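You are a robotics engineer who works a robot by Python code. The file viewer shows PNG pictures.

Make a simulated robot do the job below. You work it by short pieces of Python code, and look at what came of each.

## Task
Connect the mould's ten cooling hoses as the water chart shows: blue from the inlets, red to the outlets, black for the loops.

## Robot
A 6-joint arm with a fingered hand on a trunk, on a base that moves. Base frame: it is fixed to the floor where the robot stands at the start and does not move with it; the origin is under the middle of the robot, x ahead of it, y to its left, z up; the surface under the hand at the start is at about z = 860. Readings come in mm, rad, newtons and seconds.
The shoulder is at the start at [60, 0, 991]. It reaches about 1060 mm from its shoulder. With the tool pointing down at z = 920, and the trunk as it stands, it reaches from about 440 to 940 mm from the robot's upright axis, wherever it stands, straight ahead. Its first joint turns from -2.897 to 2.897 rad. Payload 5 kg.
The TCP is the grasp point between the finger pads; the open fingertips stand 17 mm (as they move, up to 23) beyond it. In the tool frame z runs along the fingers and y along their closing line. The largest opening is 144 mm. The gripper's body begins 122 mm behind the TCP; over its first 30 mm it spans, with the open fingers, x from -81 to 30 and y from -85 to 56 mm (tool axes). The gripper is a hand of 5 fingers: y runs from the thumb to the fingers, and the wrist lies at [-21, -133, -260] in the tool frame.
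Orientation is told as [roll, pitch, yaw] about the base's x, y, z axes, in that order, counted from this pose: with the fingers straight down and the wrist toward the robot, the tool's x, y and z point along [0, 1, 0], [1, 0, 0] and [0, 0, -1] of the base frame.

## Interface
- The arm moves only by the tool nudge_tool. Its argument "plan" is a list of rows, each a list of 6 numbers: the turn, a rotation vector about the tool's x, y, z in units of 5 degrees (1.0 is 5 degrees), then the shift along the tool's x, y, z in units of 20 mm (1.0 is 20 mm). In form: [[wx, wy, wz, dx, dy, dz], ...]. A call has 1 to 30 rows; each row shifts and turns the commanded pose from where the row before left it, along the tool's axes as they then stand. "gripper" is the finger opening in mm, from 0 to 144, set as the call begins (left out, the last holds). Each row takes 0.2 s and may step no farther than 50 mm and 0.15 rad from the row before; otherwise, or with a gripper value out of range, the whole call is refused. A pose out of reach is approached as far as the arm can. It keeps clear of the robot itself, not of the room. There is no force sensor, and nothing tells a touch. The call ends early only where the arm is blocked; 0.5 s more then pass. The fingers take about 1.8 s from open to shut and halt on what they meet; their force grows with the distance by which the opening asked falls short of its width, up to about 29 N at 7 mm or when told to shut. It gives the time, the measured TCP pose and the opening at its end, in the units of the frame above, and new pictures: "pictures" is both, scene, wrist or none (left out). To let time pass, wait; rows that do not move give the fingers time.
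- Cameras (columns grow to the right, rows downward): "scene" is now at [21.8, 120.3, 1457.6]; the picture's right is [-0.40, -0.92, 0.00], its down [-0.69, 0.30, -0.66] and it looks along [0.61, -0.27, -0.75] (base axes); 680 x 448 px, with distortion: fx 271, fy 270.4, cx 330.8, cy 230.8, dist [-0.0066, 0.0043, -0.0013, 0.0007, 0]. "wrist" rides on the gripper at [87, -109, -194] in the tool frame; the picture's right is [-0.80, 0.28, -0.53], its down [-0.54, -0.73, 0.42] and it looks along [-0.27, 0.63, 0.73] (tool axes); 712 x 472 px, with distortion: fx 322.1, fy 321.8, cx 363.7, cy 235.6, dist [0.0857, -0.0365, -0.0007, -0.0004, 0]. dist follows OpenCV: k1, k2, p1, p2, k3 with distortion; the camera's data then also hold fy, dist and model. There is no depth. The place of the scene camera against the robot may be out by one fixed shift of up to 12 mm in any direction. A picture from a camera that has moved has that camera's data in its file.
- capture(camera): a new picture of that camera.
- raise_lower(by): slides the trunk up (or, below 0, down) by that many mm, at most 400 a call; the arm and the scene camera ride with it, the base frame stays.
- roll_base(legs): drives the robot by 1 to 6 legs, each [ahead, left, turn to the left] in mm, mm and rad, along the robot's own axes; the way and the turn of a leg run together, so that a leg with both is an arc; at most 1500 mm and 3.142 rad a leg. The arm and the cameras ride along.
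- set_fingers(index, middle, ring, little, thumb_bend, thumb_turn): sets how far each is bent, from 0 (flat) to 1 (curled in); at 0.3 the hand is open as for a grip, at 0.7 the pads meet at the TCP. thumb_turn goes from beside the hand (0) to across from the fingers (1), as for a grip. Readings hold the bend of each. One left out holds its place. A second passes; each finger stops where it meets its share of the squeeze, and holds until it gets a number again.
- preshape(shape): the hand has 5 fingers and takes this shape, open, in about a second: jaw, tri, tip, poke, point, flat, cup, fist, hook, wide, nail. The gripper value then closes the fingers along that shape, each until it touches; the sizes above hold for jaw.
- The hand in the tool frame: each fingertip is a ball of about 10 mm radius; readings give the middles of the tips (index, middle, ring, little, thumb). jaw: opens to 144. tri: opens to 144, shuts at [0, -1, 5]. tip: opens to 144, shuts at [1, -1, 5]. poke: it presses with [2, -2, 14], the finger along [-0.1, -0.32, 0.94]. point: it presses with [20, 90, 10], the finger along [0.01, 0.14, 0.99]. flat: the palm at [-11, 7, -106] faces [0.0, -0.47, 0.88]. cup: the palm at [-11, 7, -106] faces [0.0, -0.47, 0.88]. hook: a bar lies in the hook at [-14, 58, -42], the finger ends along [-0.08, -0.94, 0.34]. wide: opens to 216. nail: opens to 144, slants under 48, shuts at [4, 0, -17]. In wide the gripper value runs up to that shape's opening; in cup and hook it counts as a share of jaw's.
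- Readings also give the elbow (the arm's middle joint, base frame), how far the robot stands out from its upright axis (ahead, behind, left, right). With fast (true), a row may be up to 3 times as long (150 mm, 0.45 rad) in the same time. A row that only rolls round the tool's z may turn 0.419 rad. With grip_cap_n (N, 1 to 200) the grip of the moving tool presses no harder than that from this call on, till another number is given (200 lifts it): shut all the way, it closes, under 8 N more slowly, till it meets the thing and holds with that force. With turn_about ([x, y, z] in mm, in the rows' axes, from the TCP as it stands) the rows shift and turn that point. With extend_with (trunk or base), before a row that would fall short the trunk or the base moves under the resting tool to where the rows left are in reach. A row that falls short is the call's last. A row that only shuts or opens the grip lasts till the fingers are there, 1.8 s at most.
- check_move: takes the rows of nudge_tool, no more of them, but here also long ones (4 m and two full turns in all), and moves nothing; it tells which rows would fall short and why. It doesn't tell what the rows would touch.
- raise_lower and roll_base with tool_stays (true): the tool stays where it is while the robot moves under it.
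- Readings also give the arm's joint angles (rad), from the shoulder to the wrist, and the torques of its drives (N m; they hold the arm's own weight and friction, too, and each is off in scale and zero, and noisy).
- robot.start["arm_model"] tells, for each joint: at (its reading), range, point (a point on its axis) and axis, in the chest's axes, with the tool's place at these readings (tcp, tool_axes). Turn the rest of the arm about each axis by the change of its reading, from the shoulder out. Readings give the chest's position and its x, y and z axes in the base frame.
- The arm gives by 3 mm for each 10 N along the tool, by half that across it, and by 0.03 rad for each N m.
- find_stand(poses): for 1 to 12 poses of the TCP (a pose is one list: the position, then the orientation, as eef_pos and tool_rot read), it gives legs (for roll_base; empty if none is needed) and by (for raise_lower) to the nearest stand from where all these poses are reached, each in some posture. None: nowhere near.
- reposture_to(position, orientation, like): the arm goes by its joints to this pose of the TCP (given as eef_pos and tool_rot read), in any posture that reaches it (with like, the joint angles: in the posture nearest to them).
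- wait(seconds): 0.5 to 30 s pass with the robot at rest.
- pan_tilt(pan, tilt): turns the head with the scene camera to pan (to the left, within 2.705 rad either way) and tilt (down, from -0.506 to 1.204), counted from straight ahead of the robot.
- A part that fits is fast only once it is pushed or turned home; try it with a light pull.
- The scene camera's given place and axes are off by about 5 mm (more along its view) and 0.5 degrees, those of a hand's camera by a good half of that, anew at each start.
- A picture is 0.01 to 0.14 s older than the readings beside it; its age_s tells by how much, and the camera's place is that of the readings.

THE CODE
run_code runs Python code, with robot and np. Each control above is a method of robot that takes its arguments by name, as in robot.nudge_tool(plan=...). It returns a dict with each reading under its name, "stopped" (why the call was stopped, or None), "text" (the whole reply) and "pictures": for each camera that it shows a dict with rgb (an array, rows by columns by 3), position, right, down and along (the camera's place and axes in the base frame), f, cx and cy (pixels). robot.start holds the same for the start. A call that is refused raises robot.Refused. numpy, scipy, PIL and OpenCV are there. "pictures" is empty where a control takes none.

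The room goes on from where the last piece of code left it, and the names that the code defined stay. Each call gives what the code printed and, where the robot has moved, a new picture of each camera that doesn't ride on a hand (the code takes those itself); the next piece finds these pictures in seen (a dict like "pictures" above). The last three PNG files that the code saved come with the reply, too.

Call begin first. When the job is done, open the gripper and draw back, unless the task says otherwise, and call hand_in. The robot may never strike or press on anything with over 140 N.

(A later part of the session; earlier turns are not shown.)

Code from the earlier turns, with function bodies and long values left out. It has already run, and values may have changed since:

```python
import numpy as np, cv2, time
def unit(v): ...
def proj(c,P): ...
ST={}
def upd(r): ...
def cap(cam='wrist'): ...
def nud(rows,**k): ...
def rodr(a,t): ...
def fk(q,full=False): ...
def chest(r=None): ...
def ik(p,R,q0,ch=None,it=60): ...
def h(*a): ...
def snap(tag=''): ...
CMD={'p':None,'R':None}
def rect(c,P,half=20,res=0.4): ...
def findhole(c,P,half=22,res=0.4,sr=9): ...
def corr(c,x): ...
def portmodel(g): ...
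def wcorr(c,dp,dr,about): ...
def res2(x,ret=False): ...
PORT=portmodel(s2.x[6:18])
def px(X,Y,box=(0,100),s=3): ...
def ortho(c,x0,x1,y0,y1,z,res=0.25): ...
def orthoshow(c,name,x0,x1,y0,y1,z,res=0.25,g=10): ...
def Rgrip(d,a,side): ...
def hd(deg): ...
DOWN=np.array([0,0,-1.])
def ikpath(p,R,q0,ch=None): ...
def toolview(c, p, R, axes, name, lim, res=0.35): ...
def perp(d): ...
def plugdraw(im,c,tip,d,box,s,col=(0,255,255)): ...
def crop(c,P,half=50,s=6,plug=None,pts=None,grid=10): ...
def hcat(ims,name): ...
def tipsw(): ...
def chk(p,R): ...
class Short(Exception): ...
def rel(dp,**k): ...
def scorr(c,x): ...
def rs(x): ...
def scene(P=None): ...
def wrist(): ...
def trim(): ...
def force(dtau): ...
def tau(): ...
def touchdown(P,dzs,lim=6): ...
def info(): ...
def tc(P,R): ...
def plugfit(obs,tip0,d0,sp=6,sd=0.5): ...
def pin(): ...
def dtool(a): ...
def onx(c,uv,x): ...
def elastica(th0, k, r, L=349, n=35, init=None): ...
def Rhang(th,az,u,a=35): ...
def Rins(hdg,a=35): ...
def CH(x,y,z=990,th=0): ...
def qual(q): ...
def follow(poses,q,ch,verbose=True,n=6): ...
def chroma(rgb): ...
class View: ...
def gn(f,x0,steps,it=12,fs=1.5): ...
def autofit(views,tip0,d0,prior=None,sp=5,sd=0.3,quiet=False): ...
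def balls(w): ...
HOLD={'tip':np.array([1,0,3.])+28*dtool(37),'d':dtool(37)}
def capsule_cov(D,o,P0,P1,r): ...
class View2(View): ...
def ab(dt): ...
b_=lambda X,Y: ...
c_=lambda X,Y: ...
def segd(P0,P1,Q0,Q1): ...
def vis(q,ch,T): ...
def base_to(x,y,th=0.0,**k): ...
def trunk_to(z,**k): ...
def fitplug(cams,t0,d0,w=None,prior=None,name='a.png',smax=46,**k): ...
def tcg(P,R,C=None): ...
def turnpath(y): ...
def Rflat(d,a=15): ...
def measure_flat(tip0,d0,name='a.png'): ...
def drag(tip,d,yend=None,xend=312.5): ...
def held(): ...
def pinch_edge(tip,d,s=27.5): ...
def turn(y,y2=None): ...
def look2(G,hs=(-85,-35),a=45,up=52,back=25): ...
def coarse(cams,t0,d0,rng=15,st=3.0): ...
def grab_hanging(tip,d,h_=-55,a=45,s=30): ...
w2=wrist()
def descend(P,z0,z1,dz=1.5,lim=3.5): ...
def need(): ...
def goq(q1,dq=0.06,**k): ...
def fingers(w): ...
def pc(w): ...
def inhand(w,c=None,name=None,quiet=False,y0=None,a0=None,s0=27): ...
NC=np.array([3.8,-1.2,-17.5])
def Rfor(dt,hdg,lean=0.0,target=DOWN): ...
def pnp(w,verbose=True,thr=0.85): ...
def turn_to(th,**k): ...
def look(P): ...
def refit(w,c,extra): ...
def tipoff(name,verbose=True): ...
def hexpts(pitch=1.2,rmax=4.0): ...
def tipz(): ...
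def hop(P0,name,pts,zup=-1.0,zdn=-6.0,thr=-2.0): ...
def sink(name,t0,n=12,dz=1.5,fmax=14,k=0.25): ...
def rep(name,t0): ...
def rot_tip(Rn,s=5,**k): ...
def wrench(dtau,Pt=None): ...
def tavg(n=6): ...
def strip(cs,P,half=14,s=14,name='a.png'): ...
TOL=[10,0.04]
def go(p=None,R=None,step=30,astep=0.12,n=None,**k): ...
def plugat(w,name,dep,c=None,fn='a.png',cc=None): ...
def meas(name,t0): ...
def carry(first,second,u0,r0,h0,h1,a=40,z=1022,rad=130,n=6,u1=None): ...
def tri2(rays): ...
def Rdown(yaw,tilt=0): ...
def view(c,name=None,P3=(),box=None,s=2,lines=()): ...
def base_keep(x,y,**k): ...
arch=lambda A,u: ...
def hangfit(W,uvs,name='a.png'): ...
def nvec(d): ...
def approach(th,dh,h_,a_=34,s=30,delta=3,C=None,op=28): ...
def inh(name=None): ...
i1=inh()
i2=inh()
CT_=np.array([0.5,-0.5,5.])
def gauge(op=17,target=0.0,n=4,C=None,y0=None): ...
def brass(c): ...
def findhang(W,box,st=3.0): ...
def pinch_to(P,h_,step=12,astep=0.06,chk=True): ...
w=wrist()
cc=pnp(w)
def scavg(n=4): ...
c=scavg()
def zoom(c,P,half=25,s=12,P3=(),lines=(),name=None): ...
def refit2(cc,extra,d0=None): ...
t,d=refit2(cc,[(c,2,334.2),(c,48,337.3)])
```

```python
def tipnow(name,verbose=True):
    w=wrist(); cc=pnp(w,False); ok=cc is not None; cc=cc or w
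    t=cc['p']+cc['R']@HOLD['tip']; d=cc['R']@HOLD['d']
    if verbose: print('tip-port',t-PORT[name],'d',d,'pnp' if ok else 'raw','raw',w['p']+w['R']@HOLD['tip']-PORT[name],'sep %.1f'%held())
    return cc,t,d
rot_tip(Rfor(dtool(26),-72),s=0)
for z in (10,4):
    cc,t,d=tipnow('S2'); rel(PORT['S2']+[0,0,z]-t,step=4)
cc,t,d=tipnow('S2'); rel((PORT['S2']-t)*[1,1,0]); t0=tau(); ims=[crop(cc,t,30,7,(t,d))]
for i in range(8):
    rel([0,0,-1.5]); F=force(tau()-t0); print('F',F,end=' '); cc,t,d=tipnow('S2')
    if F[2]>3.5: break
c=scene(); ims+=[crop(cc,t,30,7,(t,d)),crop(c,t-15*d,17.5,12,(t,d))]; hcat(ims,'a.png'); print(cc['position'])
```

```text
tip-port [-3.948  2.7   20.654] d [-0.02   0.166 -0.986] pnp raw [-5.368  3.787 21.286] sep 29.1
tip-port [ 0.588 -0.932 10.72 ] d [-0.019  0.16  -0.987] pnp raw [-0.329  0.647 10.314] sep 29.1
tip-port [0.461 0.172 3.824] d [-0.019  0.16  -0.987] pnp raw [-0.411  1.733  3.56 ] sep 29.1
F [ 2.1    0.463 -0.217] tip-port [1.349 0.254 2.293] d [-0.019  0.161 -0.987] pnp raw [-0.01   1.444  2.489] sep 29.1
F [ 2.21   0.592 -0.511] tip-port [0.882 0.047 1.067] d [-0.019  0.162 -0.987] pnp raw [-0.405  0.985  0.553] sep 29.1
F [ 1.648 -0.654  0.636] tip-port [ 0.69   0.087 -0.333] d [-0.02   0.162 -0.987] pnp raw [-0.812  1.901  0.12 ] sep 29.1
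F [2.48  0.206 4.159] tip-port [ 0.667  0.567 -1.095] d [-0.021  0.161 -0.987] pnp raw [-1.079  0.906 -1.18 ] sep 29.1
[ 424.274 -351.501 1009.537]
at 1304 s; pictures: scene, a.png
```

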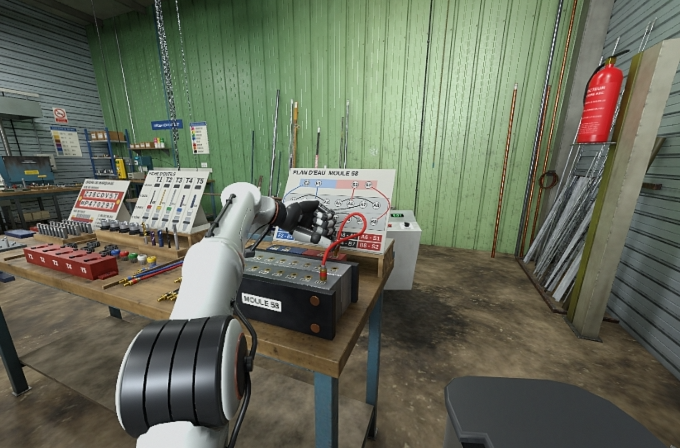

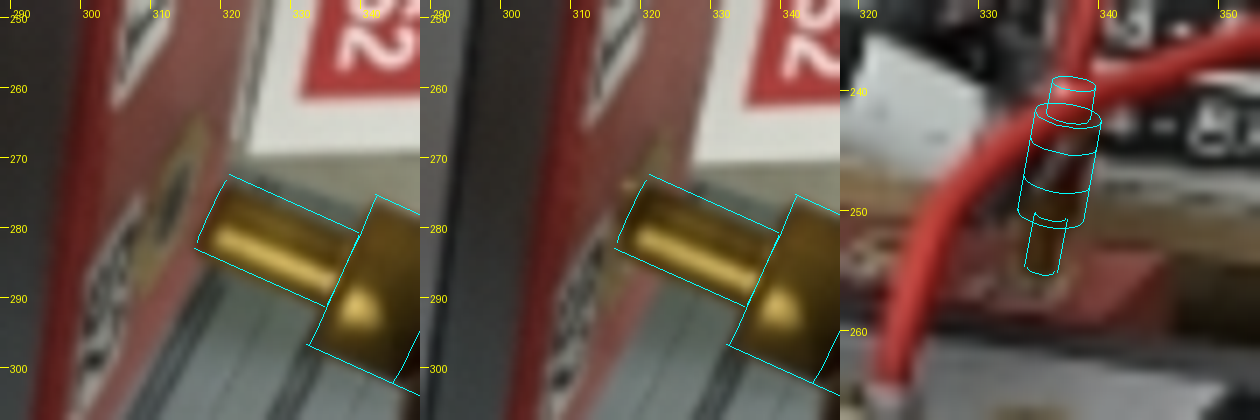

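```python
def hop(name,P0,pts,up=4.5,verbose=True):
    """P0: commanded place that presses about 4 N on the rim"""
    out=[]
    for k,(dx,dy) in enumerate(pts):
        go([CMD['p'][0],CMD['p'][1],P0[2]+up]); go(P0+[dx,dy,up]); t0=tau()
        go(P0+[dx,dy,-1.0],n=2); F=force(tau()-t0); cc,t,d=tipnow(name,False); e=t-PORT[name]
        print(k,'%.1f %.1f'%(dx,dy),'F',F,'tip',e,'sep %.1f'%held()); out.append((dx,dy,F,e)); need()
        if F[2]<2.8: return t0,out
    return None,out
P0=CMD['p'].copy()
t0_,out=hop('S2',P0,[(0,0)]+hexpts()[1:7])
cc,t,d=tipnow('S2'); c=scene(); hcat([crop(cc,t,30,7,(t,d)),crop(cc,t-20*d,30,7,(t,d)),crop(c,t-15*d,17.5,12,(t,d))],'a.png')
```

```text
0 0.0 0.0 F [-0.09   0.792  8.347] tip [ 0.05   0.605 -0.998] sep 28.6
1 -0.6 -1.0 F [ 2.519 -0.013  2.457] tip [ 1.203 -0.929 -3.089] sep 28.7
tip-port [ 1.172 -0.896 -3.516] d [-0.02   0.162 -0.987] pnp raw [ 0.116  0.645 -2.695] sep 28.7
at 1308 s; pictures: scene, a.png
```

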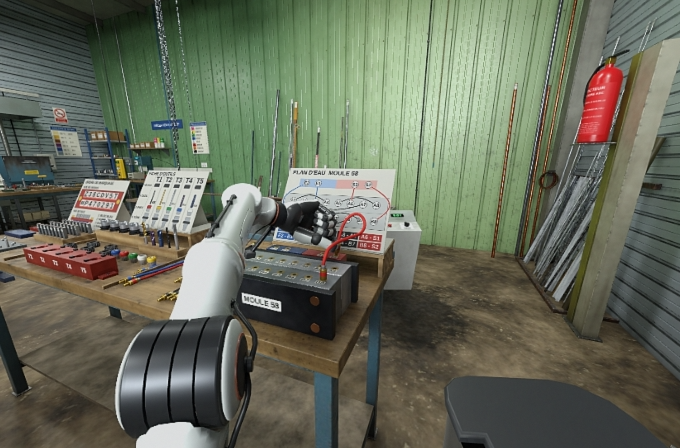

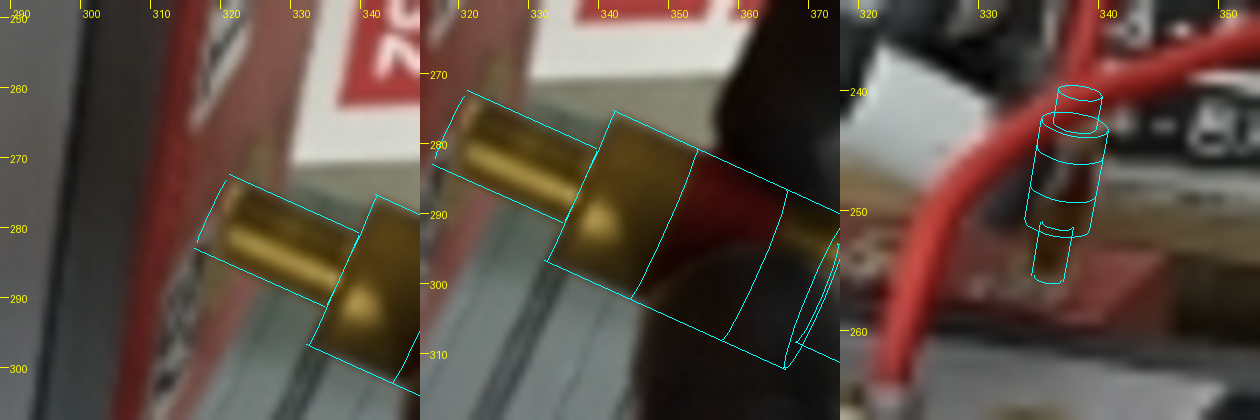

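```python
t0=t0_; TOL[:]=[30,0.08]; F=force(tau()-t0); ims=[]
def stepin(name,t0,lat,Fz,F,show=True):
    dz=-np.clip((Fz-F[2])*0.4,-1.5,1.5); rel([lat[0],lat[1],dz]); F=force(tau()-t0); cc,t,d=tipnow(name,False)
    if show: print('lat',np.round(lat[:2],1),'F',F,'tip',t-PORT[name],'sep %.1f'%held())
    return F,cc,t,d
for i in range(8):
    F,cc,t,d=stepin('S2',t0,1.0*hd(97),5,F); need()
    if i%2==1: ims.append(crop(cc,t-18*d,30,6.5,(t,d)))
hcat(ims,'a.png'); c=scene(); _=zoom(c,t-15*d,20,12,[PORT['S2'],PORT['S2']+[0,0,42]],name='b.png'); print(cc['position'])
```

```text
lat [-0.1  1. ] F [ 5.029 -1.025  3.474] tip [ 0.884 -0.82  -3.404] sep 28.5
lat [-0.1  1. ] F [ 5.326 -0.91   4.628] tip [ 0.589  0.451 -4.42 ] sep 29.3
lat [-0.1  1. ] F [ 1.237 -0.851  2.047] tip [-0.382  2.    -5.046] sep 28.3
lat [-0.1  1. ] F [ 3.215 -1.721  4.1  ] tip [-0.391  2.708 -5.118] sep 28.3
lat [-0.1  1. ] F [ 2.752 -2.253  5.355] tip [-0.549  2.85  -5.817] sep 28.3
lat [-0.1  1. ] F [ 0.952 -3.307  4.373] tip [-0.381  3.919 -6.224] sep 28.3
lat [-0.1  1. ] F [ 3.058 -3.344  4.678] tip [-0.41   4.244 -6.184] sep 28.3
lat [-0.1  1. ] F [ 0.198 -4.062  3.853] tip [-0.9    5.97  -6.307] sep 28.3
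[ 422.782 -345.846 1003.678]
at 1312 s; pictures: scene, a.png, b.png
```

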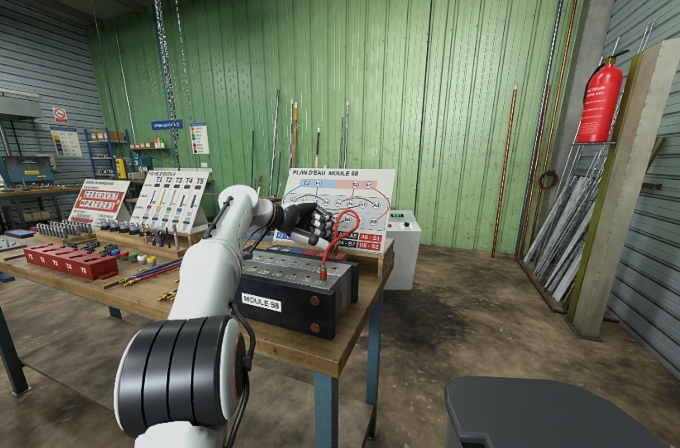

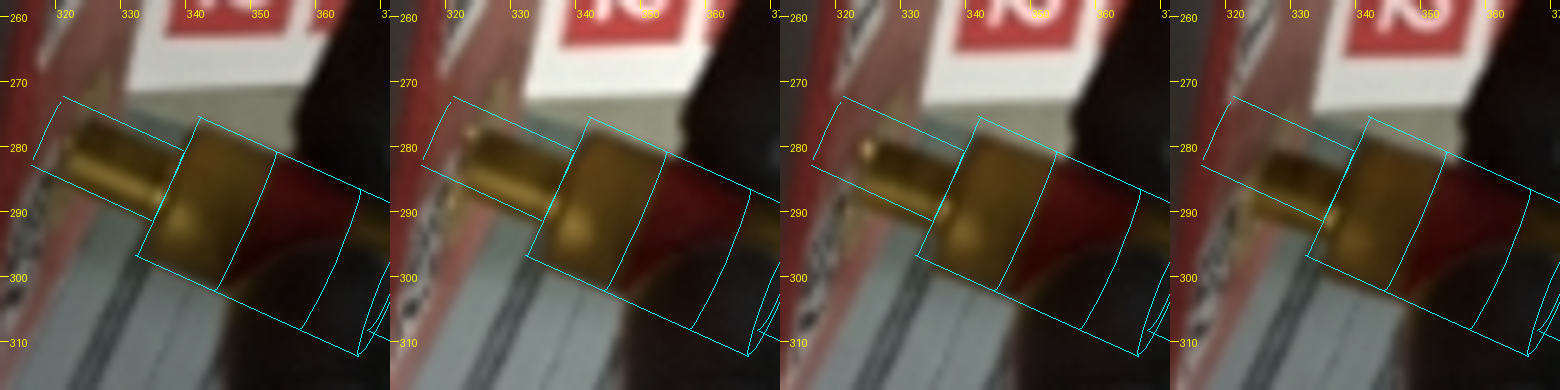

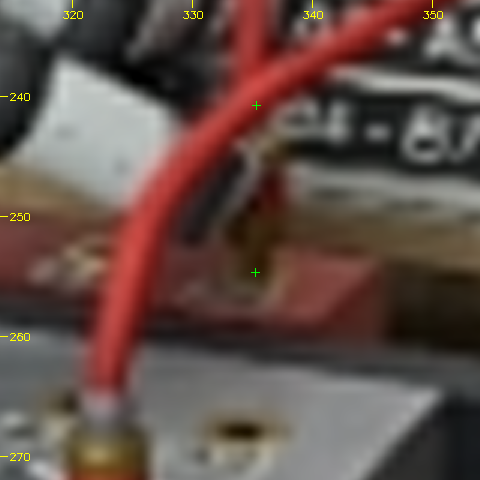

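```python
ims=[]
for i,l in enumerate([-1,-1,0,1,1,-1,-1,0]):
    F,cc,t,d=stepin('S2',t0,l*hd(97),11,F); need()
    if i%2==1: ims.append(crop(cc,t-18*d,30,6.5,(t,d)))
hcat(ims,'a.png'); print(cc['position'])
```

```text
lat [ 0.1 -1. ] F [-0.216 -2.658  1.928] tip [-1.325  5.709 -8.567] sep 29.6
lat [ 0.1 -1. ] F [-0.544 -1.13   3.863] tip [-1.35   5.275 -9.496] sep 28.2
lat [-0.  0.] F [-2.541 -1.194  5.961] tip [ -1.298   4.958 -10.063] sep 27.8
lat [-0.1  1. ] F [-2.612 -2.599  6.571] tip [ -1.052   5.808 -10.925] sep 27.8
lat [-0.1  1. ] F [-0.856 -4.178  8.714] tip [ -1.194   6.515 -11.382] sep 27.8
lat [ 0.1 -1. ] F [-0.762 -1.375 10.446] tip [ -1.42    6.182 -11.788] sep 27.1
lat [ 0.1 -1. ] F [ 0.93  -0.079 10.658] tip [ -1.185   6.447 -12.15 ] sep 27.5
lat [-0.  0.] F [ 0.078 -0.493 10.769] tip [ -1.369   6.197 -12.622] sep 27.5
[ 422.104 -345.932  997.69 ]
at 1316 s; pictures: scene, a.png
```

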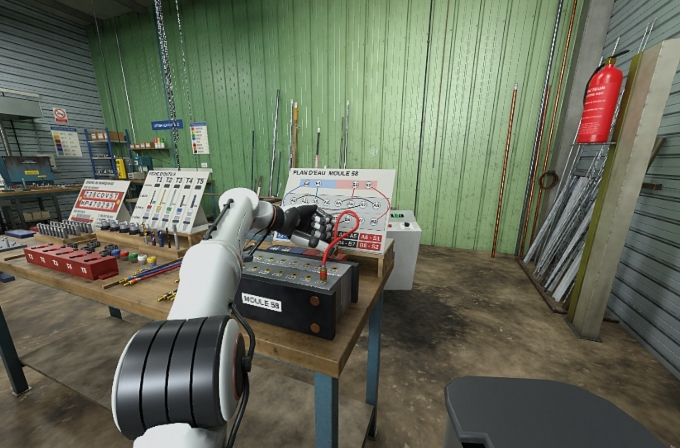

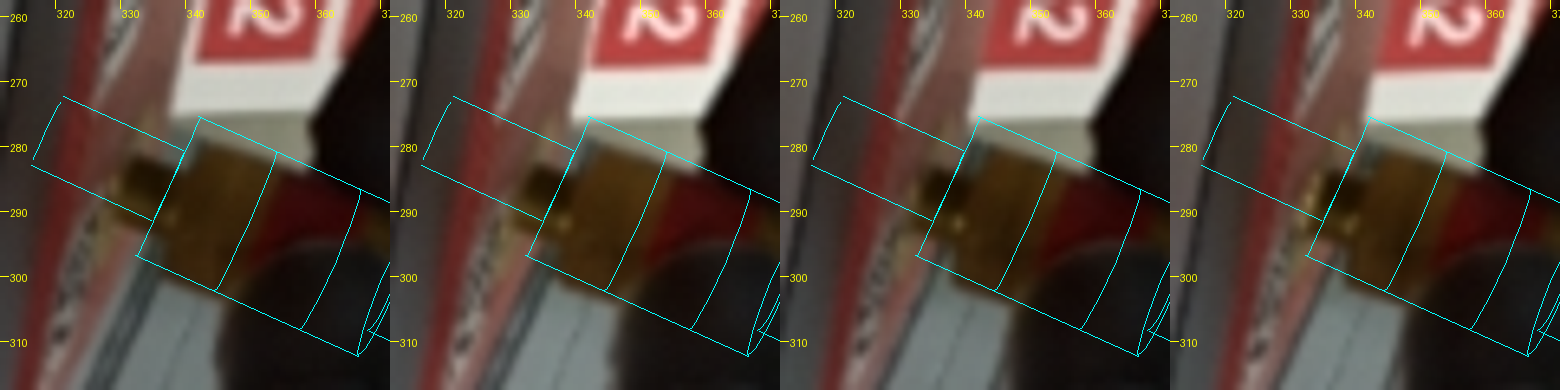

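```python
def depth(cc,name,dep=10,free=False):
    P=PORT[name]
    def prior(t,d):
        m=t+d*(P[2]-t[2])/d[2]; return np.r_[(m[:2]-P[:2])/0.15,d[:2]/(0.01 if not free else 0.03)]
    best=None
    for z in np.arange(2,15.1,1.0):
        t=P+[0,0,-z]; V=View2(cc,P+[0,0,-8],DOWN,smax=44,sig=1.4,pad=10,ss=1).setup(fingers(cc)) if best is None else V
        c_=np.sqrt(1+V.res(t,DOWN)**2).sum()
        if best is None or c_<best[0]: best=(c_,t)
    t,d=best[1],DOWN
    for i in range(2):
        V=[View2(cc,t,d,smax=42,sig=1.4,pad=3).setup(fingers(cc))]; t,d=autofit(V,t,d,prior,quiet=True)
    return P[2]-t[2],t,d
import inspect
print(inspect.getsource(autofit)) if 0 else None
rel([0,0,5.5],n=2); go(gripper=34); TOL[:]=[10,0.04]
rel(-30*hd(-72)+[0,0,20],step=8); upd(robot.preshape(shape='tip')); go(gripper=30)
h_=-72; R=Rins(h_,35); g=PORT['S2']+[0,0,24]
go(tcg(g-hd(h_)*25+[0,0,12],R,CT_),R,step=10); trim(); w=wrist(); cc=pnp(w)
dep,t,d=depth(cc,'S2'); print(dep,d); c=scene([520,-520,1040])
hcat([crop(cc,t-22*d,36,7,(t,d)),zoom(c,[520,-520,1040],63,4)],'a.png')
```

```text
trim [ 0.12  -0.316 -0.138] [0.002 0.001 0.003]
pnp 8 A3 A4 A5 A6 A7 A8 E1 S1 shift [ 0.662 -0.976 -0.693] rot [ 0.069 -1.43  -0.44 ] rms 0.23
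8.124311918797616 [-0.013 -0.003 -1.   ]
at 1325 s; pictures: scene, a.png
```

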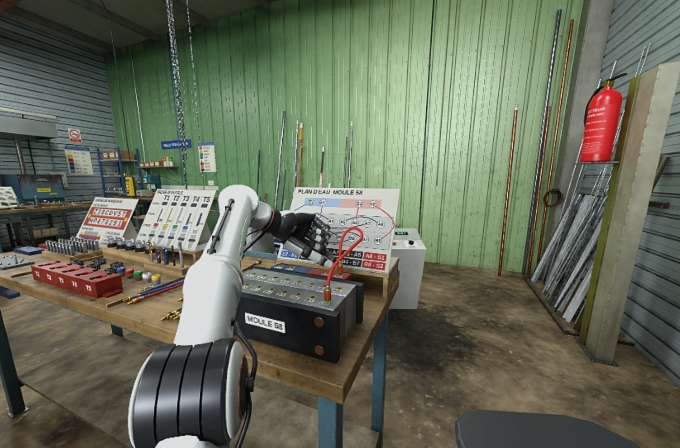

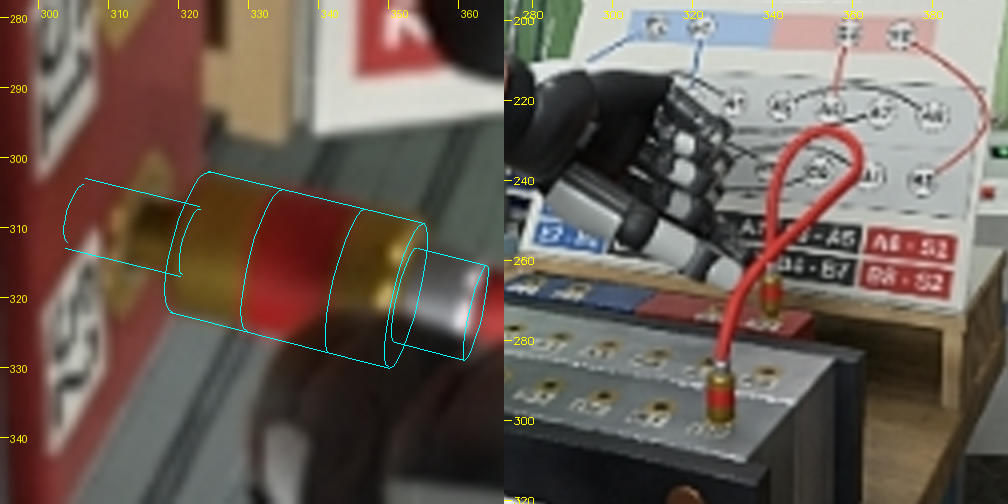

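```python
def press(name,h_,dep,a_=35,s=33,Fz=17,nmax=24,rad=2.5,bias=(0,0,0)):
    """the open tip pinch is already just behind the plug"""
    P=PORT[name]; R=Rins(h_,a_); g=P+[0,0,s-dep]
    w=wrist(); cc=pnp(w,False) or w; off=(cc['p']-CMD['p'])
    go(tcg(g,R,CT_)-off,R,step=6); w=wrist(); cc=pnp(w,False) or w; e=cc['p']+cc['R']@CT_-g
    if np.linalg.norm(e)>1.2: rel(-e*0.8)
    go(gripper=0,grip_cap_n=200); need(); cc=pnp(wrist(),False) or wrist()
    dep0,t,d=depth(cc,name); HOLD['tip']=cc['R'].T@(t-cc['p']); HOLD['d']=cc['R'].T@d
    TOL[:]=[30,0.09]; t0=tau(); Pn=CMD['p'].copy()+np.array(bias,float); zc=Pn[2]; F=np.zeros(3); hist=[]; ims=[]
    seq=[(0,0),(0,0),(0,0)]+[(rad,h_+180),(0,0),(rad,h_),(0,0),(rad,h_+90),(0,0),(rad,h_-90),(0,0)]*4
    for i,(r_,an) in enumerate(seq[:nmax]):
        zc-=np.clip((Fz-F[2])*0.5,-1,3.0); p=Pn+r_*hd(an); p[2]=zc; go(p); F=force(tau()-t0)
        w=wrist(); cc=pnp(w,False) or w; dp_,t,d=depth(cc,name); hand=P[2]-(cc['p']+cc['R']@HOLD['tip'])[2]; hist.append(dp_)
        print(i,r_,an,'F',F.round(1),'depth %.1f hand %.1f sep %.1f'%(dp_,hand,held()))
        if held()<24 or hand-dp_>7: print('slipping'); break
        if len(hist)>4 and min(hist[-4:])>13.0 and F[2]>Fz-3: break
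    ims.append(crop(cc,t-22*d,36,6,(t,d)))
    p=Pn.copy(); p[2]=zc+F[2]*0.55; go(p,n=2)
    return t0,ims
t0,ims=press('S2',-72,dep); hcat(ims,'a.png')
```

```text
0 0 0 F [-0.5  0.4  3.7] depth 7.8 hand 8.2 sep 30.7
1 0 0 F [1.7 0.6 7.1] depth 15.9 hand 8.3 sep 29.2
2 0 0 F [ 2.1  0.8 12.1] depth 16.0 hand 8.8 sep 29.2
3 2.5 108 F [ 1.3 -0.9 14.2] depth 15.8 hand 10.0 sep 30.1
4 0 0 F [-0.5 -0.5 16.8] depth 15.9 hand 10.1 sep 29.6
at 1332 s; pictures: scene, a.png
```

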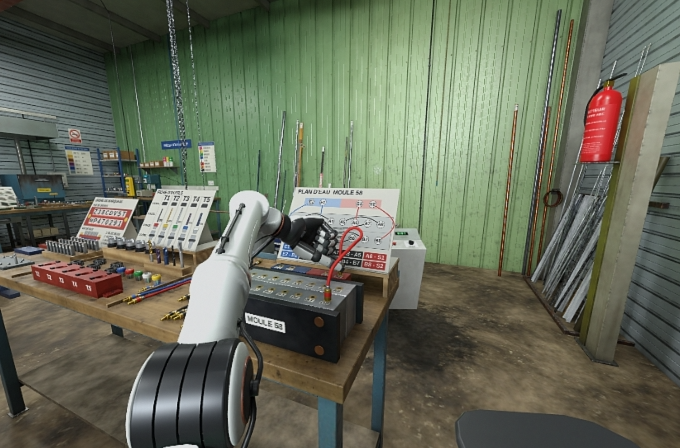

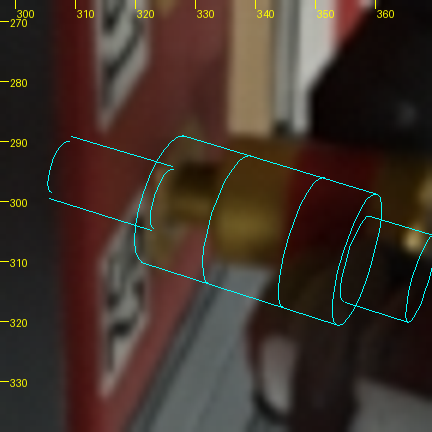

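```python
def depth(cc,name,dep=None,lo=2,hi=14.6):
    P=PORT[name]
    def prior(t,d):
        m=t+d*(P[2]-t[2])/d[2]; return np.r_[(m[:2]-P[:2])/0.3,d[:2]/0.01]
    if dep is not None: lo,hi=max(dep-1.5,0),min(dep+3,14.6)
    zs=np.arange(lo,hi+.01,0.5); V=View2(cc,P+[0,0,-(lo+hi)/2],DOWN,smax=44,sig=1.4,pad=4+(hi-lo)*0.7,ss=1).setup(fingers(cc))
    cs=[np.sqrt(1+V.res(P+[0,0,-z],DOWN)**2).sum() for z in zs]; t,d=P+[0,0,-zs[int(np.argmin(cs))]],DOWN
    for i in range(2):
        V=[View2(cc,t,d,smax=42,sig=1.4,pad=3).setup(fingers(cc))]; t,d=autofit(V,t,d,prior,quiet=True)
    return P[2]-t[2],t,d
def rock(name,h_,t0,dep,Fz=17,nmax=24,rad=2.5,bias=(0,0,0),goal=13.0):
    P=PORT[name]; TOL[:]=[30,0.09]; Pn=CMD['p'].copy()+np.array(bias,float); zc=Pn[2]; F=force(tau()-t0); hist=[]; ims=[]
    seq=[(0,0),(0,0),(0,0)]+[(rad,h_+180),(0,0),(rad,h_),(0,0),(rad,h_+90),(0,0),(rad,h_-90),(0,0)]*6
    for i,(r_,an) in enumerate(seq[:nmax]):
        zc-=np.clip((Fz-F[2])*0.5,-1,3.0); p=Pn+r_*hd(an); p[2]=zc; go(p); F=force(tau()-t0)
        w=wrist(); cc=pnp(w,False) or w; dep,t,d=depth(cc,name,dep); hand=P[2]-(cc['p']+cc['R']@HOLD['tip'])[2]; hist.append(dep)
        print(i,r_,an,'F',F.round(1),'depth %.1f hand %.1f sep %.1f'%(dep,hand,held()))
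        if i%6==5: ims.append(crop(cc,t-22*d,32,6,(t,d)))
        if held()<24 or hand-dep>7: print('slipping'); break
        if len(hist)>4 and min(hist[-4:])>goal and hand>goal and F[2]>Fz-3: break
    ims.append(crop(cc,t-22*d,32,6,(t,d)))
    p=Pn.copy(); p[2]=zc+F[2]*0.55; go(p,n=2)
    return dep,ims[-4:]
dep,ims=rock('S2',-72,t0,8.2,rad=3); hcat(ims,'a.png')
```

```text
0 0 0 F [0.4 0.2 6.8] depth 8.2 hand 9.3 sep 30.8
1 0 0 F [-0.6 -0.3 11.7] depth 8.6 hand 10.2 sep 30.8
2 0 0 F [ 0.6 -0.1 15.7] depth 8.4 hand 10.2 sep 30.8
3 3 108 F [ 3.5 -3.8 16.8] depth 9.7 hand 11.0 sep 30.8
4 0 0 F [ 1.1 -0.3 17.4] depth 9.6 hand 11.1 sep 30.8
5 3 -72 F [-1.5  1.7 17.5] depth 9.9 hand 11.2 sep 28.9
6 0 0 F [-0.8 -1.7 15.3] depth 10.5 hand 11.4 sep 29.6
7 3 18 F [-5.9 -2.3 15.4] depth 10.6 hand 11.6 sep 30.4
8 0 0 F [ 0.8 -0.8 18.4] depth 10.6 hand 11.7 sep 30.4
9 3 -162 F [ 3.6 -0.4 15. ] depth 13.1 hand 13.0 sep 29.9
10 0 0 F [-1.8 -2.5 13. ] depth 14.0 hand 14.2 sep 29.9
11 3 108 F [ 0.4 -5.4 16.2] depth 14.0 hand 14.8 sep 29.9
12 0 0 F [-2.4 -1.9 16.3] depth 14.1 hand 15.3 sep 29.9
at 1340 s; pictures: scene, a.png
```

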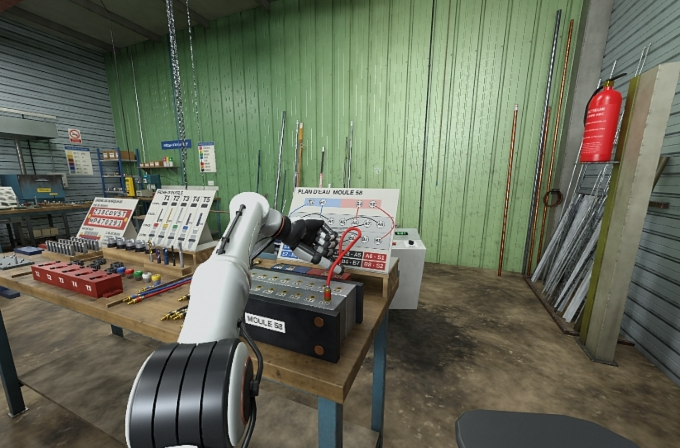

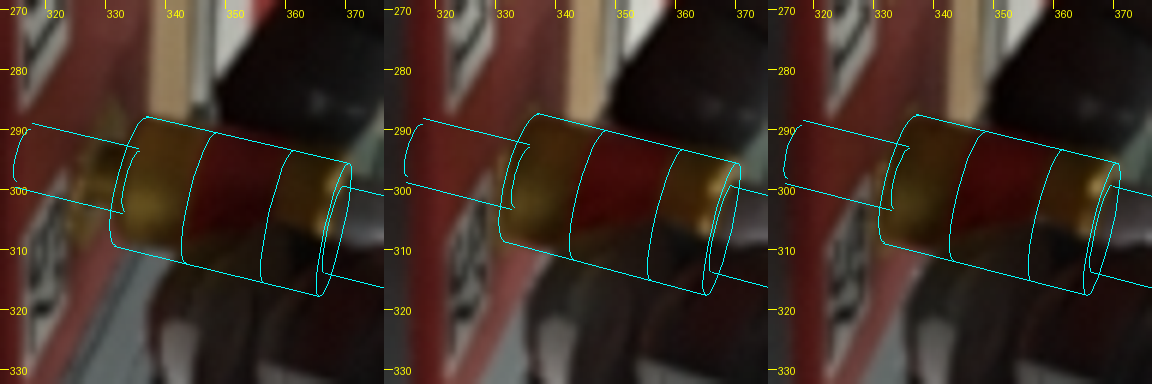

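```python
def pull_release(name,h_,t0,dep):
    F=force(tau()-t0)
    for i in range(6):
        rel([0,0,np.clip((F[2]+8)*0.5,0.5,3)]); F=force(tau()-t0)
        if F[2]<-6.5: break
    w=wrist(); cc=pnp(w,False) or w; d1,t,d=depth(cc,name,dep); print('pull',F.round(1),'depth %.1f'%d1)
    rel([0,0,F[2]*0.5]); go(gripper=30); TOL[:]=[10,0.04]
    rel(-28*hd(h_)+[0,0,14],step=8); w=wrist(); cc=pnp(w,False) or w; d2,t,d=depth(cc,name,d1); print(name,'free: depth %.1f'%d2)
    return crop(cc,t-22*d,32,7,(t,d))
im=pull_release('S2',-72,t0,dep)
rel(-50*hd(-72)+[0,0,70]); 
go([470,-400,1180],Rdown(-50,25),step=25); w=wrist(); c=scene([520,-520,1040])
hcat([im,view(w,s=1.3)],'a.png'); W2=[w,c]
```

```text
pull [-2.3 -2.4 -7.7] depth 14.6
S2 free: depth 14.5
Traceback (most recent call last):
  File "code159", line 12, in <module>
    rel(-50*hd(-72)+[0,0,70]);
    ~~~^^^^^^^^^^^^^^^^^^^^^^
  File "code16", line 17, in rel
    return go(CMD['p']+np.array(dp,float),**k)
  File "code104", line 10, in go
    if not t.startswith('every row'): raise Short(t)
                                      ^^^^^^^^^^^^^^
Short: would fall short: row 2, 3 (row 2: the arm is stretched; short by 8.0 mm and 0.0 rad; the last pose is in reach with the trunk moved by 150.0 mm; with extend_with the robot looks for a place from which the rows are in reach)
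fingertips at the last pose, as now bent (base frame): [[588.0, -420.0, 1075.0], [543.0, -381.0, 1127.0], [540.0, -385.0, 1153.0], [539.0, -387.0, 1171.0], [539.0, -436.0, 1077.0]]
at 1345 s; pictures: scene
```

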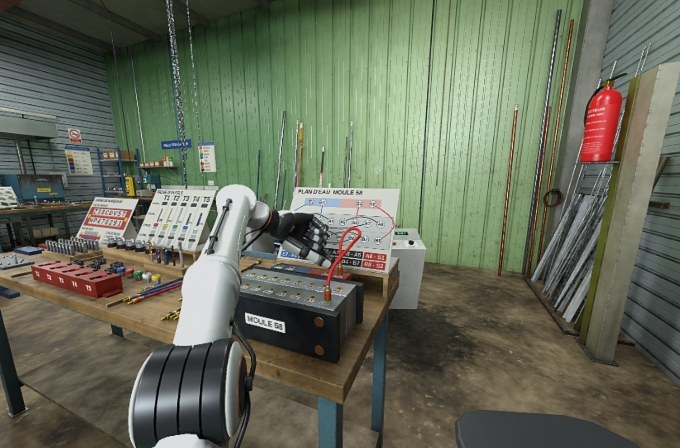

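```python
go([530,-420,1050],Rins(-65,35),step=20); trunk_to(850,tool_stays=True)
go([470,-400,1120],Rins(-60,45),step=25); w=wrist(); c=scene([520,-520,1040])
hcat([view(w,s=1.3),zoom(c,[520,-520,1040],76,4)],'a.png'); W2=[w,c]
```

```text
at 1352 s; pictures: scene, a.png
```

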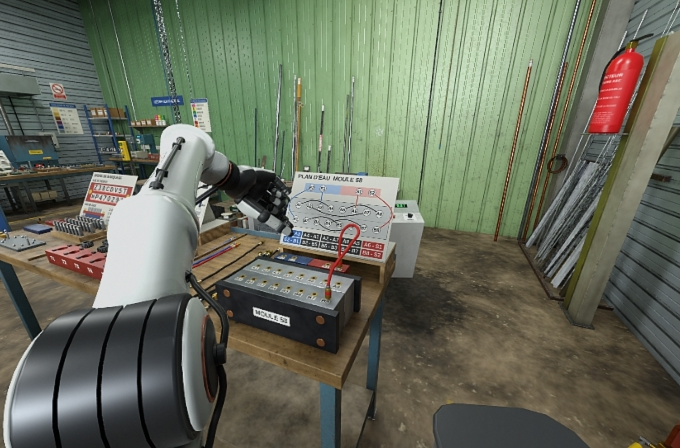

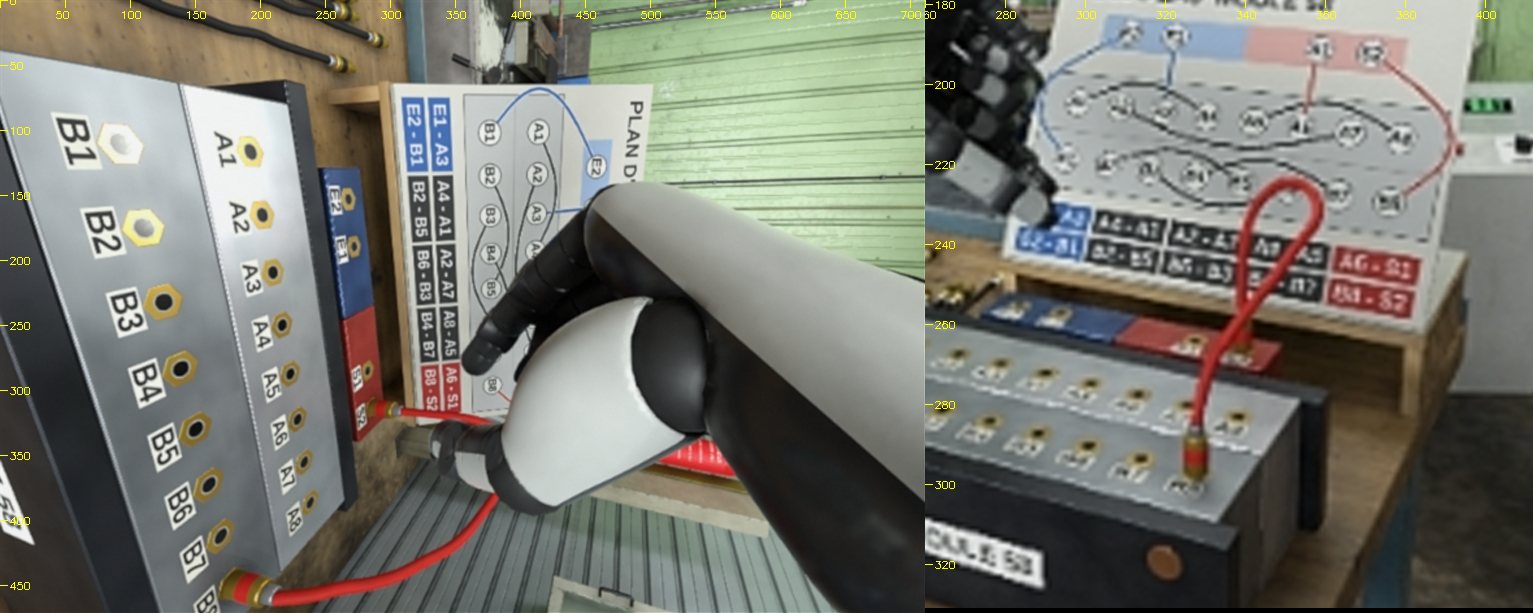

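```python
DONE={'B8':13.6,'S2':14.5}
def Rflat2(d,a=0): return Rgrip(unit(d),np.radians(a),DOWN)
print(Rflat2([-1,0,0]))
q=np.array(ST['r']['joint angles'])
print('leave'); o=follow([([380,-400,1200],Rins(-50,45))],q,chest()); q=o[-1][0]
for ch in [CH(-170,-250,850,1.9),CH(-170,-150,850,1.9),CH(-170,-150,950,1.9)]:
    print(ch[0]); off=ch[0]-chest()[0]
    _=follow([([400,-30,1100],Rins(-20,60)),([366,-32,950],Rflat2([-1,0,0],5)),([366,-32,854],Rflat2([-1,0,0],5)),([390,-32,1000],Rins(0,50)),([400,-32,1130],Rins(0,10)),([300,-32,1200],Rins(0,10)),([300,-60,1200],Rins(-30,10)),([350,-60,1200],Rins(-65,10))],q,ch)
```

```text
[[-1.  0.  0.]
 [ 0.  1.  0.]
 [ 0.  0. -1.]]
leave
[ 380 -400 1200] [ 1.06 -0.05  1.23 -1.19  1.56 -0.64] sv 0.43 lim 1.19 err 0.000 elbow [ -74. -627. 1206.] wr [ 169. -356. 1399.]
[-170. -250.  850.]
[ 400  -30 1100] [ 1.73  0.05  1.29  0.02  1.28 -1.63] sv 0.45 lim 1.14 err 0.000 elbow [-134. -184. 1202.] wr [ 250. -117. 1336.]
[366 -32 950] [ 1.85  0.46  1.07 -0.02  2.02 -2.13] sv 0.37 lim 0.84 err 0.000 elbow [   2. -185. 1150.] wr [ 410. -165. 1207.]
[366 -32 854] [ 1.85  0.45  1.31  0.11  1.76 -2.14] sv 0.39 lim 0.86 err 0.000 elbow [   0. -185. 1151.] wr [ 410. -165. 1111.]
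[ 390  -32 1000] [ 1.83 -0.06  1.71  0.49  1.09 -2.34] sv 0.48 lim 0.66 err 0.000 elbow [-172. -193. 1206.] wr [ 239. -165. 1213.]
[ 400  -32 1130] [ 1.81 -0.32  1.99  1.3   0.65 -3.  ] sv 0.32 lim 0.00 err 0.170 elbow [-263. -200. 1198.] wr [ 147. -165. 1197.]
[ 300  -32 1200] [ 1.78 -0.58  2.01  0.91  0.7  -2.73] sv 0.30 lim 0.00 err 0.101 elbow [-350. -213. 1167.] wr [  48. -165. 1266.]
[ 300  -60 1200] [ 1.28 -0.55  1.99 -1.23  0.65 -0.56] sv 0.13 lim 0.50 err 0.000 elbow [-313. -281. 1172.] wr [  15.  -49. 1266.]
[ 350  -60 1200] [ 1.12 -0.03  1.54 -1.85  1.51 -0.43] sv 0.37 lim 0.63 err 0.000 elbow [-168. -173. 1205.] wr [ 122.  113. 1266.]
[-170. -150.  850.]
[ 400  -30 1100] [ 1.95  0.03  1.31  0.12  1.39 -1.89] sv 0.46 lim 0.91 err 0.000 elbow [-140.  -96. 1203.] wr [ 250. -117. 1336.]
[366 -32 950] [ 2.02  0.47  1.05 -0.12  2.18 -2.35] sv 0.33 lim 0.65 err 0.000 elbow [   5. -117. 1147.] wr [ 410. -165. 1207.]
[366 -32 854] [ 2.02  0.46  1.29  0.02  1.9  -2.33] sv 0.35 lim 0.66 err 0.000 elbow [   2. -117. 1149.] wr [ 410. -165. 1111.]
[ 390  -32 1000] [ 2.07 -0.05  1.7   0.5   1.3  -2.59] sv 0.46 lim 0.41 err 0.000 elbow [-167.  -97. 1205.] wr [ 239. -165. 1213.]
[ 400  -32 1130] [ 2.11 -0.31  1.98  1.21  1.   -3.  ] sv 0.48 lim 0.00 err 0.314 elbow [-257.  -80. 1199.] wr [ 147. -164. 1198.]
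[ 300  -32 1200] [ 2.19 -0.56  1.99  0.99  1.15 -3.  ] sv 0.42 lim 0.00 err 0.274 elbow [-336.  -49. 1171.] wr [  47. -165. 1266.]
[ 300  -60 1200] [ 1.68 -0.67  2.05 -0.36  0.39 -1.3 ] sv 0.13 lim 0.04 err 0.000 elbow [-372. -134. 1153.] wr [  15.  -49. 1266.]
[ 350  -60 1200] [ 1.32 -0.21  1.72 -1.74  1.27 -0.39] sv 0.20 lim 0.54 err 0.000 elbow [-217. -112. 1205.] wr [ 122.  113. 1266.]
[-170. -150.  950.]
[ 400  -30 1100] [ 1.95 -0.03  1.62  0.29  1.13 -1.96] sv 0.46 lim 0.91 err 0.000 elbow [-161.  -95. 1305.] wr [ 250. -117. 1336.]
[366 -32 950] [ 2.02  0.46  1.3   0.03  1.89 -2.33] sv 0.43 lim 0.67 err 0.000 elbow [   3. -117. 1249.] wr [ 410. -165. 1207.]
[366 -32 854] [ 2.02  0.52  1.45  0.14  1.66 -2.35] sv 0.45 lim 0.65 err 0.000 elbow [  20. -119. 1237.] wr [ 410. -165. 1111.]
[ 390  -32 1000] [ 2.07 -0.02  1.91  0.68  1.12 -2.76] sv 0.52 lim 0.24 err 0.000 elbow [-157.  -99. 1305.] wr [ 239. -165. 1213.]
[ 400  -32 1130] [ 2.1  -0.28  2.18  1.42  0.99 -3.  ] sv 0.46 lim 0.00 err 0.628 elbow [-248.  -82. 1301.] wr [ 145. -160. 1204.]
[ 300  -32 1200] [ 2.19 -0.6   2.25  1.17  1.09 -3.  ] sv 0.42 lim 0.00 err 0.582 elbow [-349.  -47. 1265.] wr [  46. -163. 1268.]
[ 300  -60 1200] [ 1.68 -0.72  2.33 -0.74  0.15 -0.8 ] sv 0.06 lim 0.00 err 0.244 elbow [-387. -137. 1243.] wr [  15.  -49. 1266.]
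[ 350  -60 1200] [ 1.32 -0.21  1.97 -1.86  1.24 -0.1 ] sv 0.16 lim 0.27 err 0.000 elbow [-220. -114. 1304.] wr [ 122.  113. 1266.]
at 1352 s; pictures: none, as the robot has not moved
```

```python
go([380,-400,1200],Rins(-50,45),step=30); upd(robot.preshape(shape='nail')); go(gripper=30)
base_keep(-170,-300); trunk_to(800,tool_stays=True)
print(ST['p'],ST['r']['chest position'])
go([360,-30,1080],Rins(-15,70),step=30)
go([330,10,990],Rflat2([-1,0,0],5),step=25); w=wrist()
_=orthoshow(w,'a.png',300,520,-215,90,869,res=0.3,g=20); _=view(w,'b.png',s=1.3)
```

```text
[ 279.7   -4.2 1201.2] [-171.1, -304.5, 801.5]
at 1364 s; pictures: scene, a.png, b.png
```

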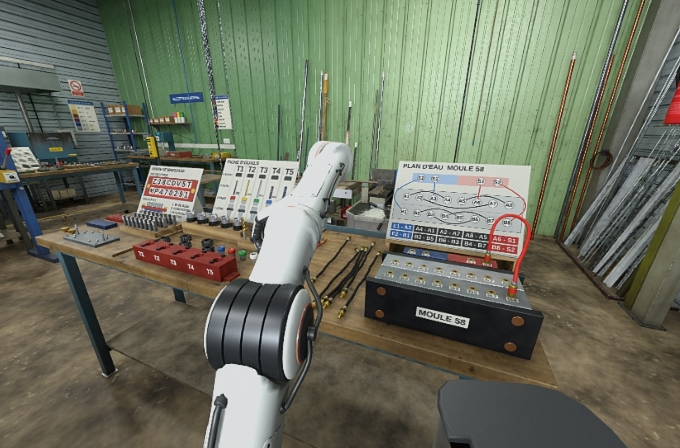

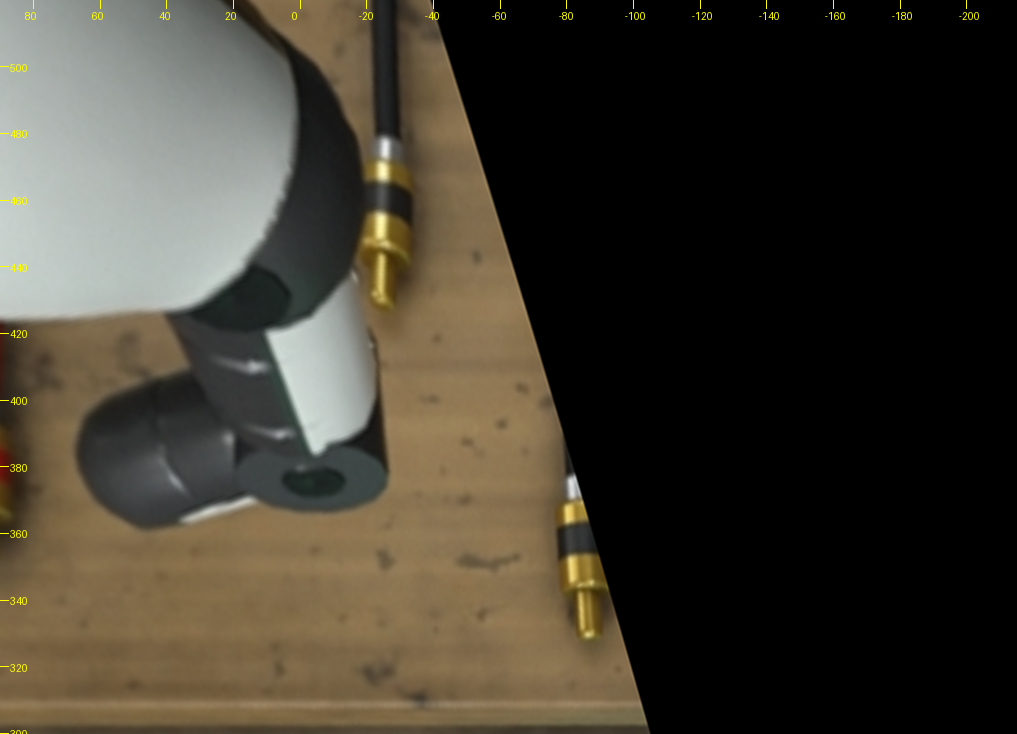

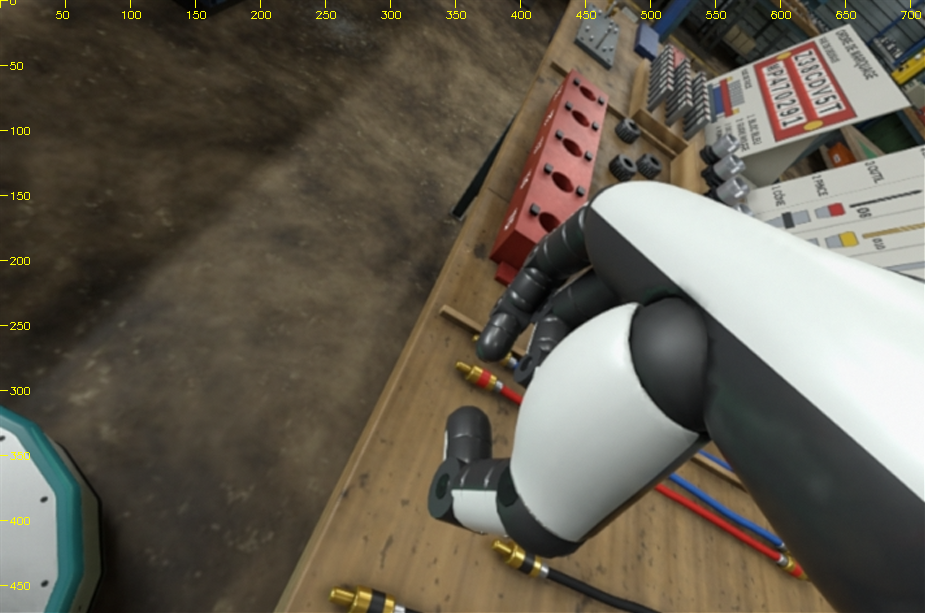

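```python
go([470,-190,1120],Rflat2([-1,0,0],10),step=25); w1=wrist()
go([560,-150,1100],Rdown(20,20),step=25); w2=wrist()
i1=orthoshow(w1,None,300,620,-240,200,867,res=0.55,g=20); i2=orthoshow(w2,None,300,900,-240,200,867,res=0.6,g=20)
i1.save('a.png'); i2.save('b.png')
```

```text
Traceback (most recent call last):
  File "code163", line 2, in <module>
    go([470,-190,1120],Rflat2([-1,0,0],10),step=25); w1=wrist()
    ~~^^^^^^^^^^^^^^^^^^^^^^^^^^^^^^^^^^^^^^^^^^^^^
  File "code104", line 10, in go
    if not t.startswith('every row'): raise Short(t)
                                      ^^^^^^^^^^^^^^
Short: would fall short: row 3, 4, 5, 6, 7, 8, 9, 10, 11, 12 (row 3: the arm is stretched; short by 7.0 mm and 0.0 rad; the last pose is in reach with the trunk moved by 350.0 mm; with extend_with the robot looks for a place from which the rows are in reach)
fingertips at the last pose, as now bent (base frame): [[470.0, -166.0, 1135.0], [493.0, -196.0, 1184.0], [518.0, -201.0, 1191.0], [536.0, -202.0, 1198.0], [470.0, -218.0, 1138.0]]
at 1364 s; pictures: scene
```

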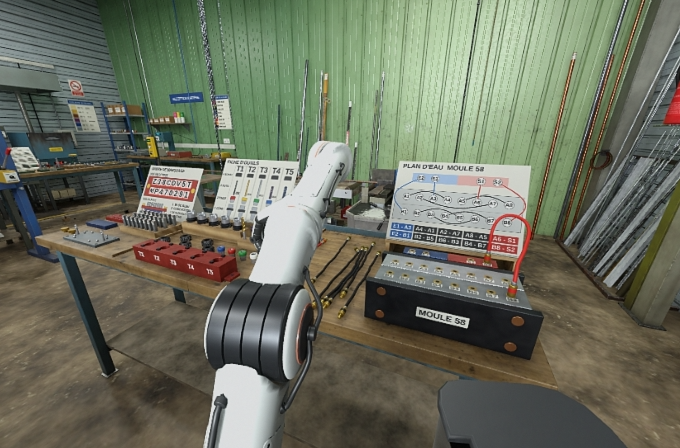

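```python
trunk_to(1000,tool_stays=True)
go([400,-130,1100],Rdown(-10,15),step=25); w1=wrist()
go([480,-200,1130],Rdown(10,0),step=25); w2=wrist()
i2=orthoshow(w2,'b.png',300,900,-240,200,867,res=0.6,g=20)
i1=orthoshow(w1,'a.png',300,620,-240,200,867,res=0.45,g=20)
```

```text
at 1373 s; pictures: scene, b.png, a.png
```

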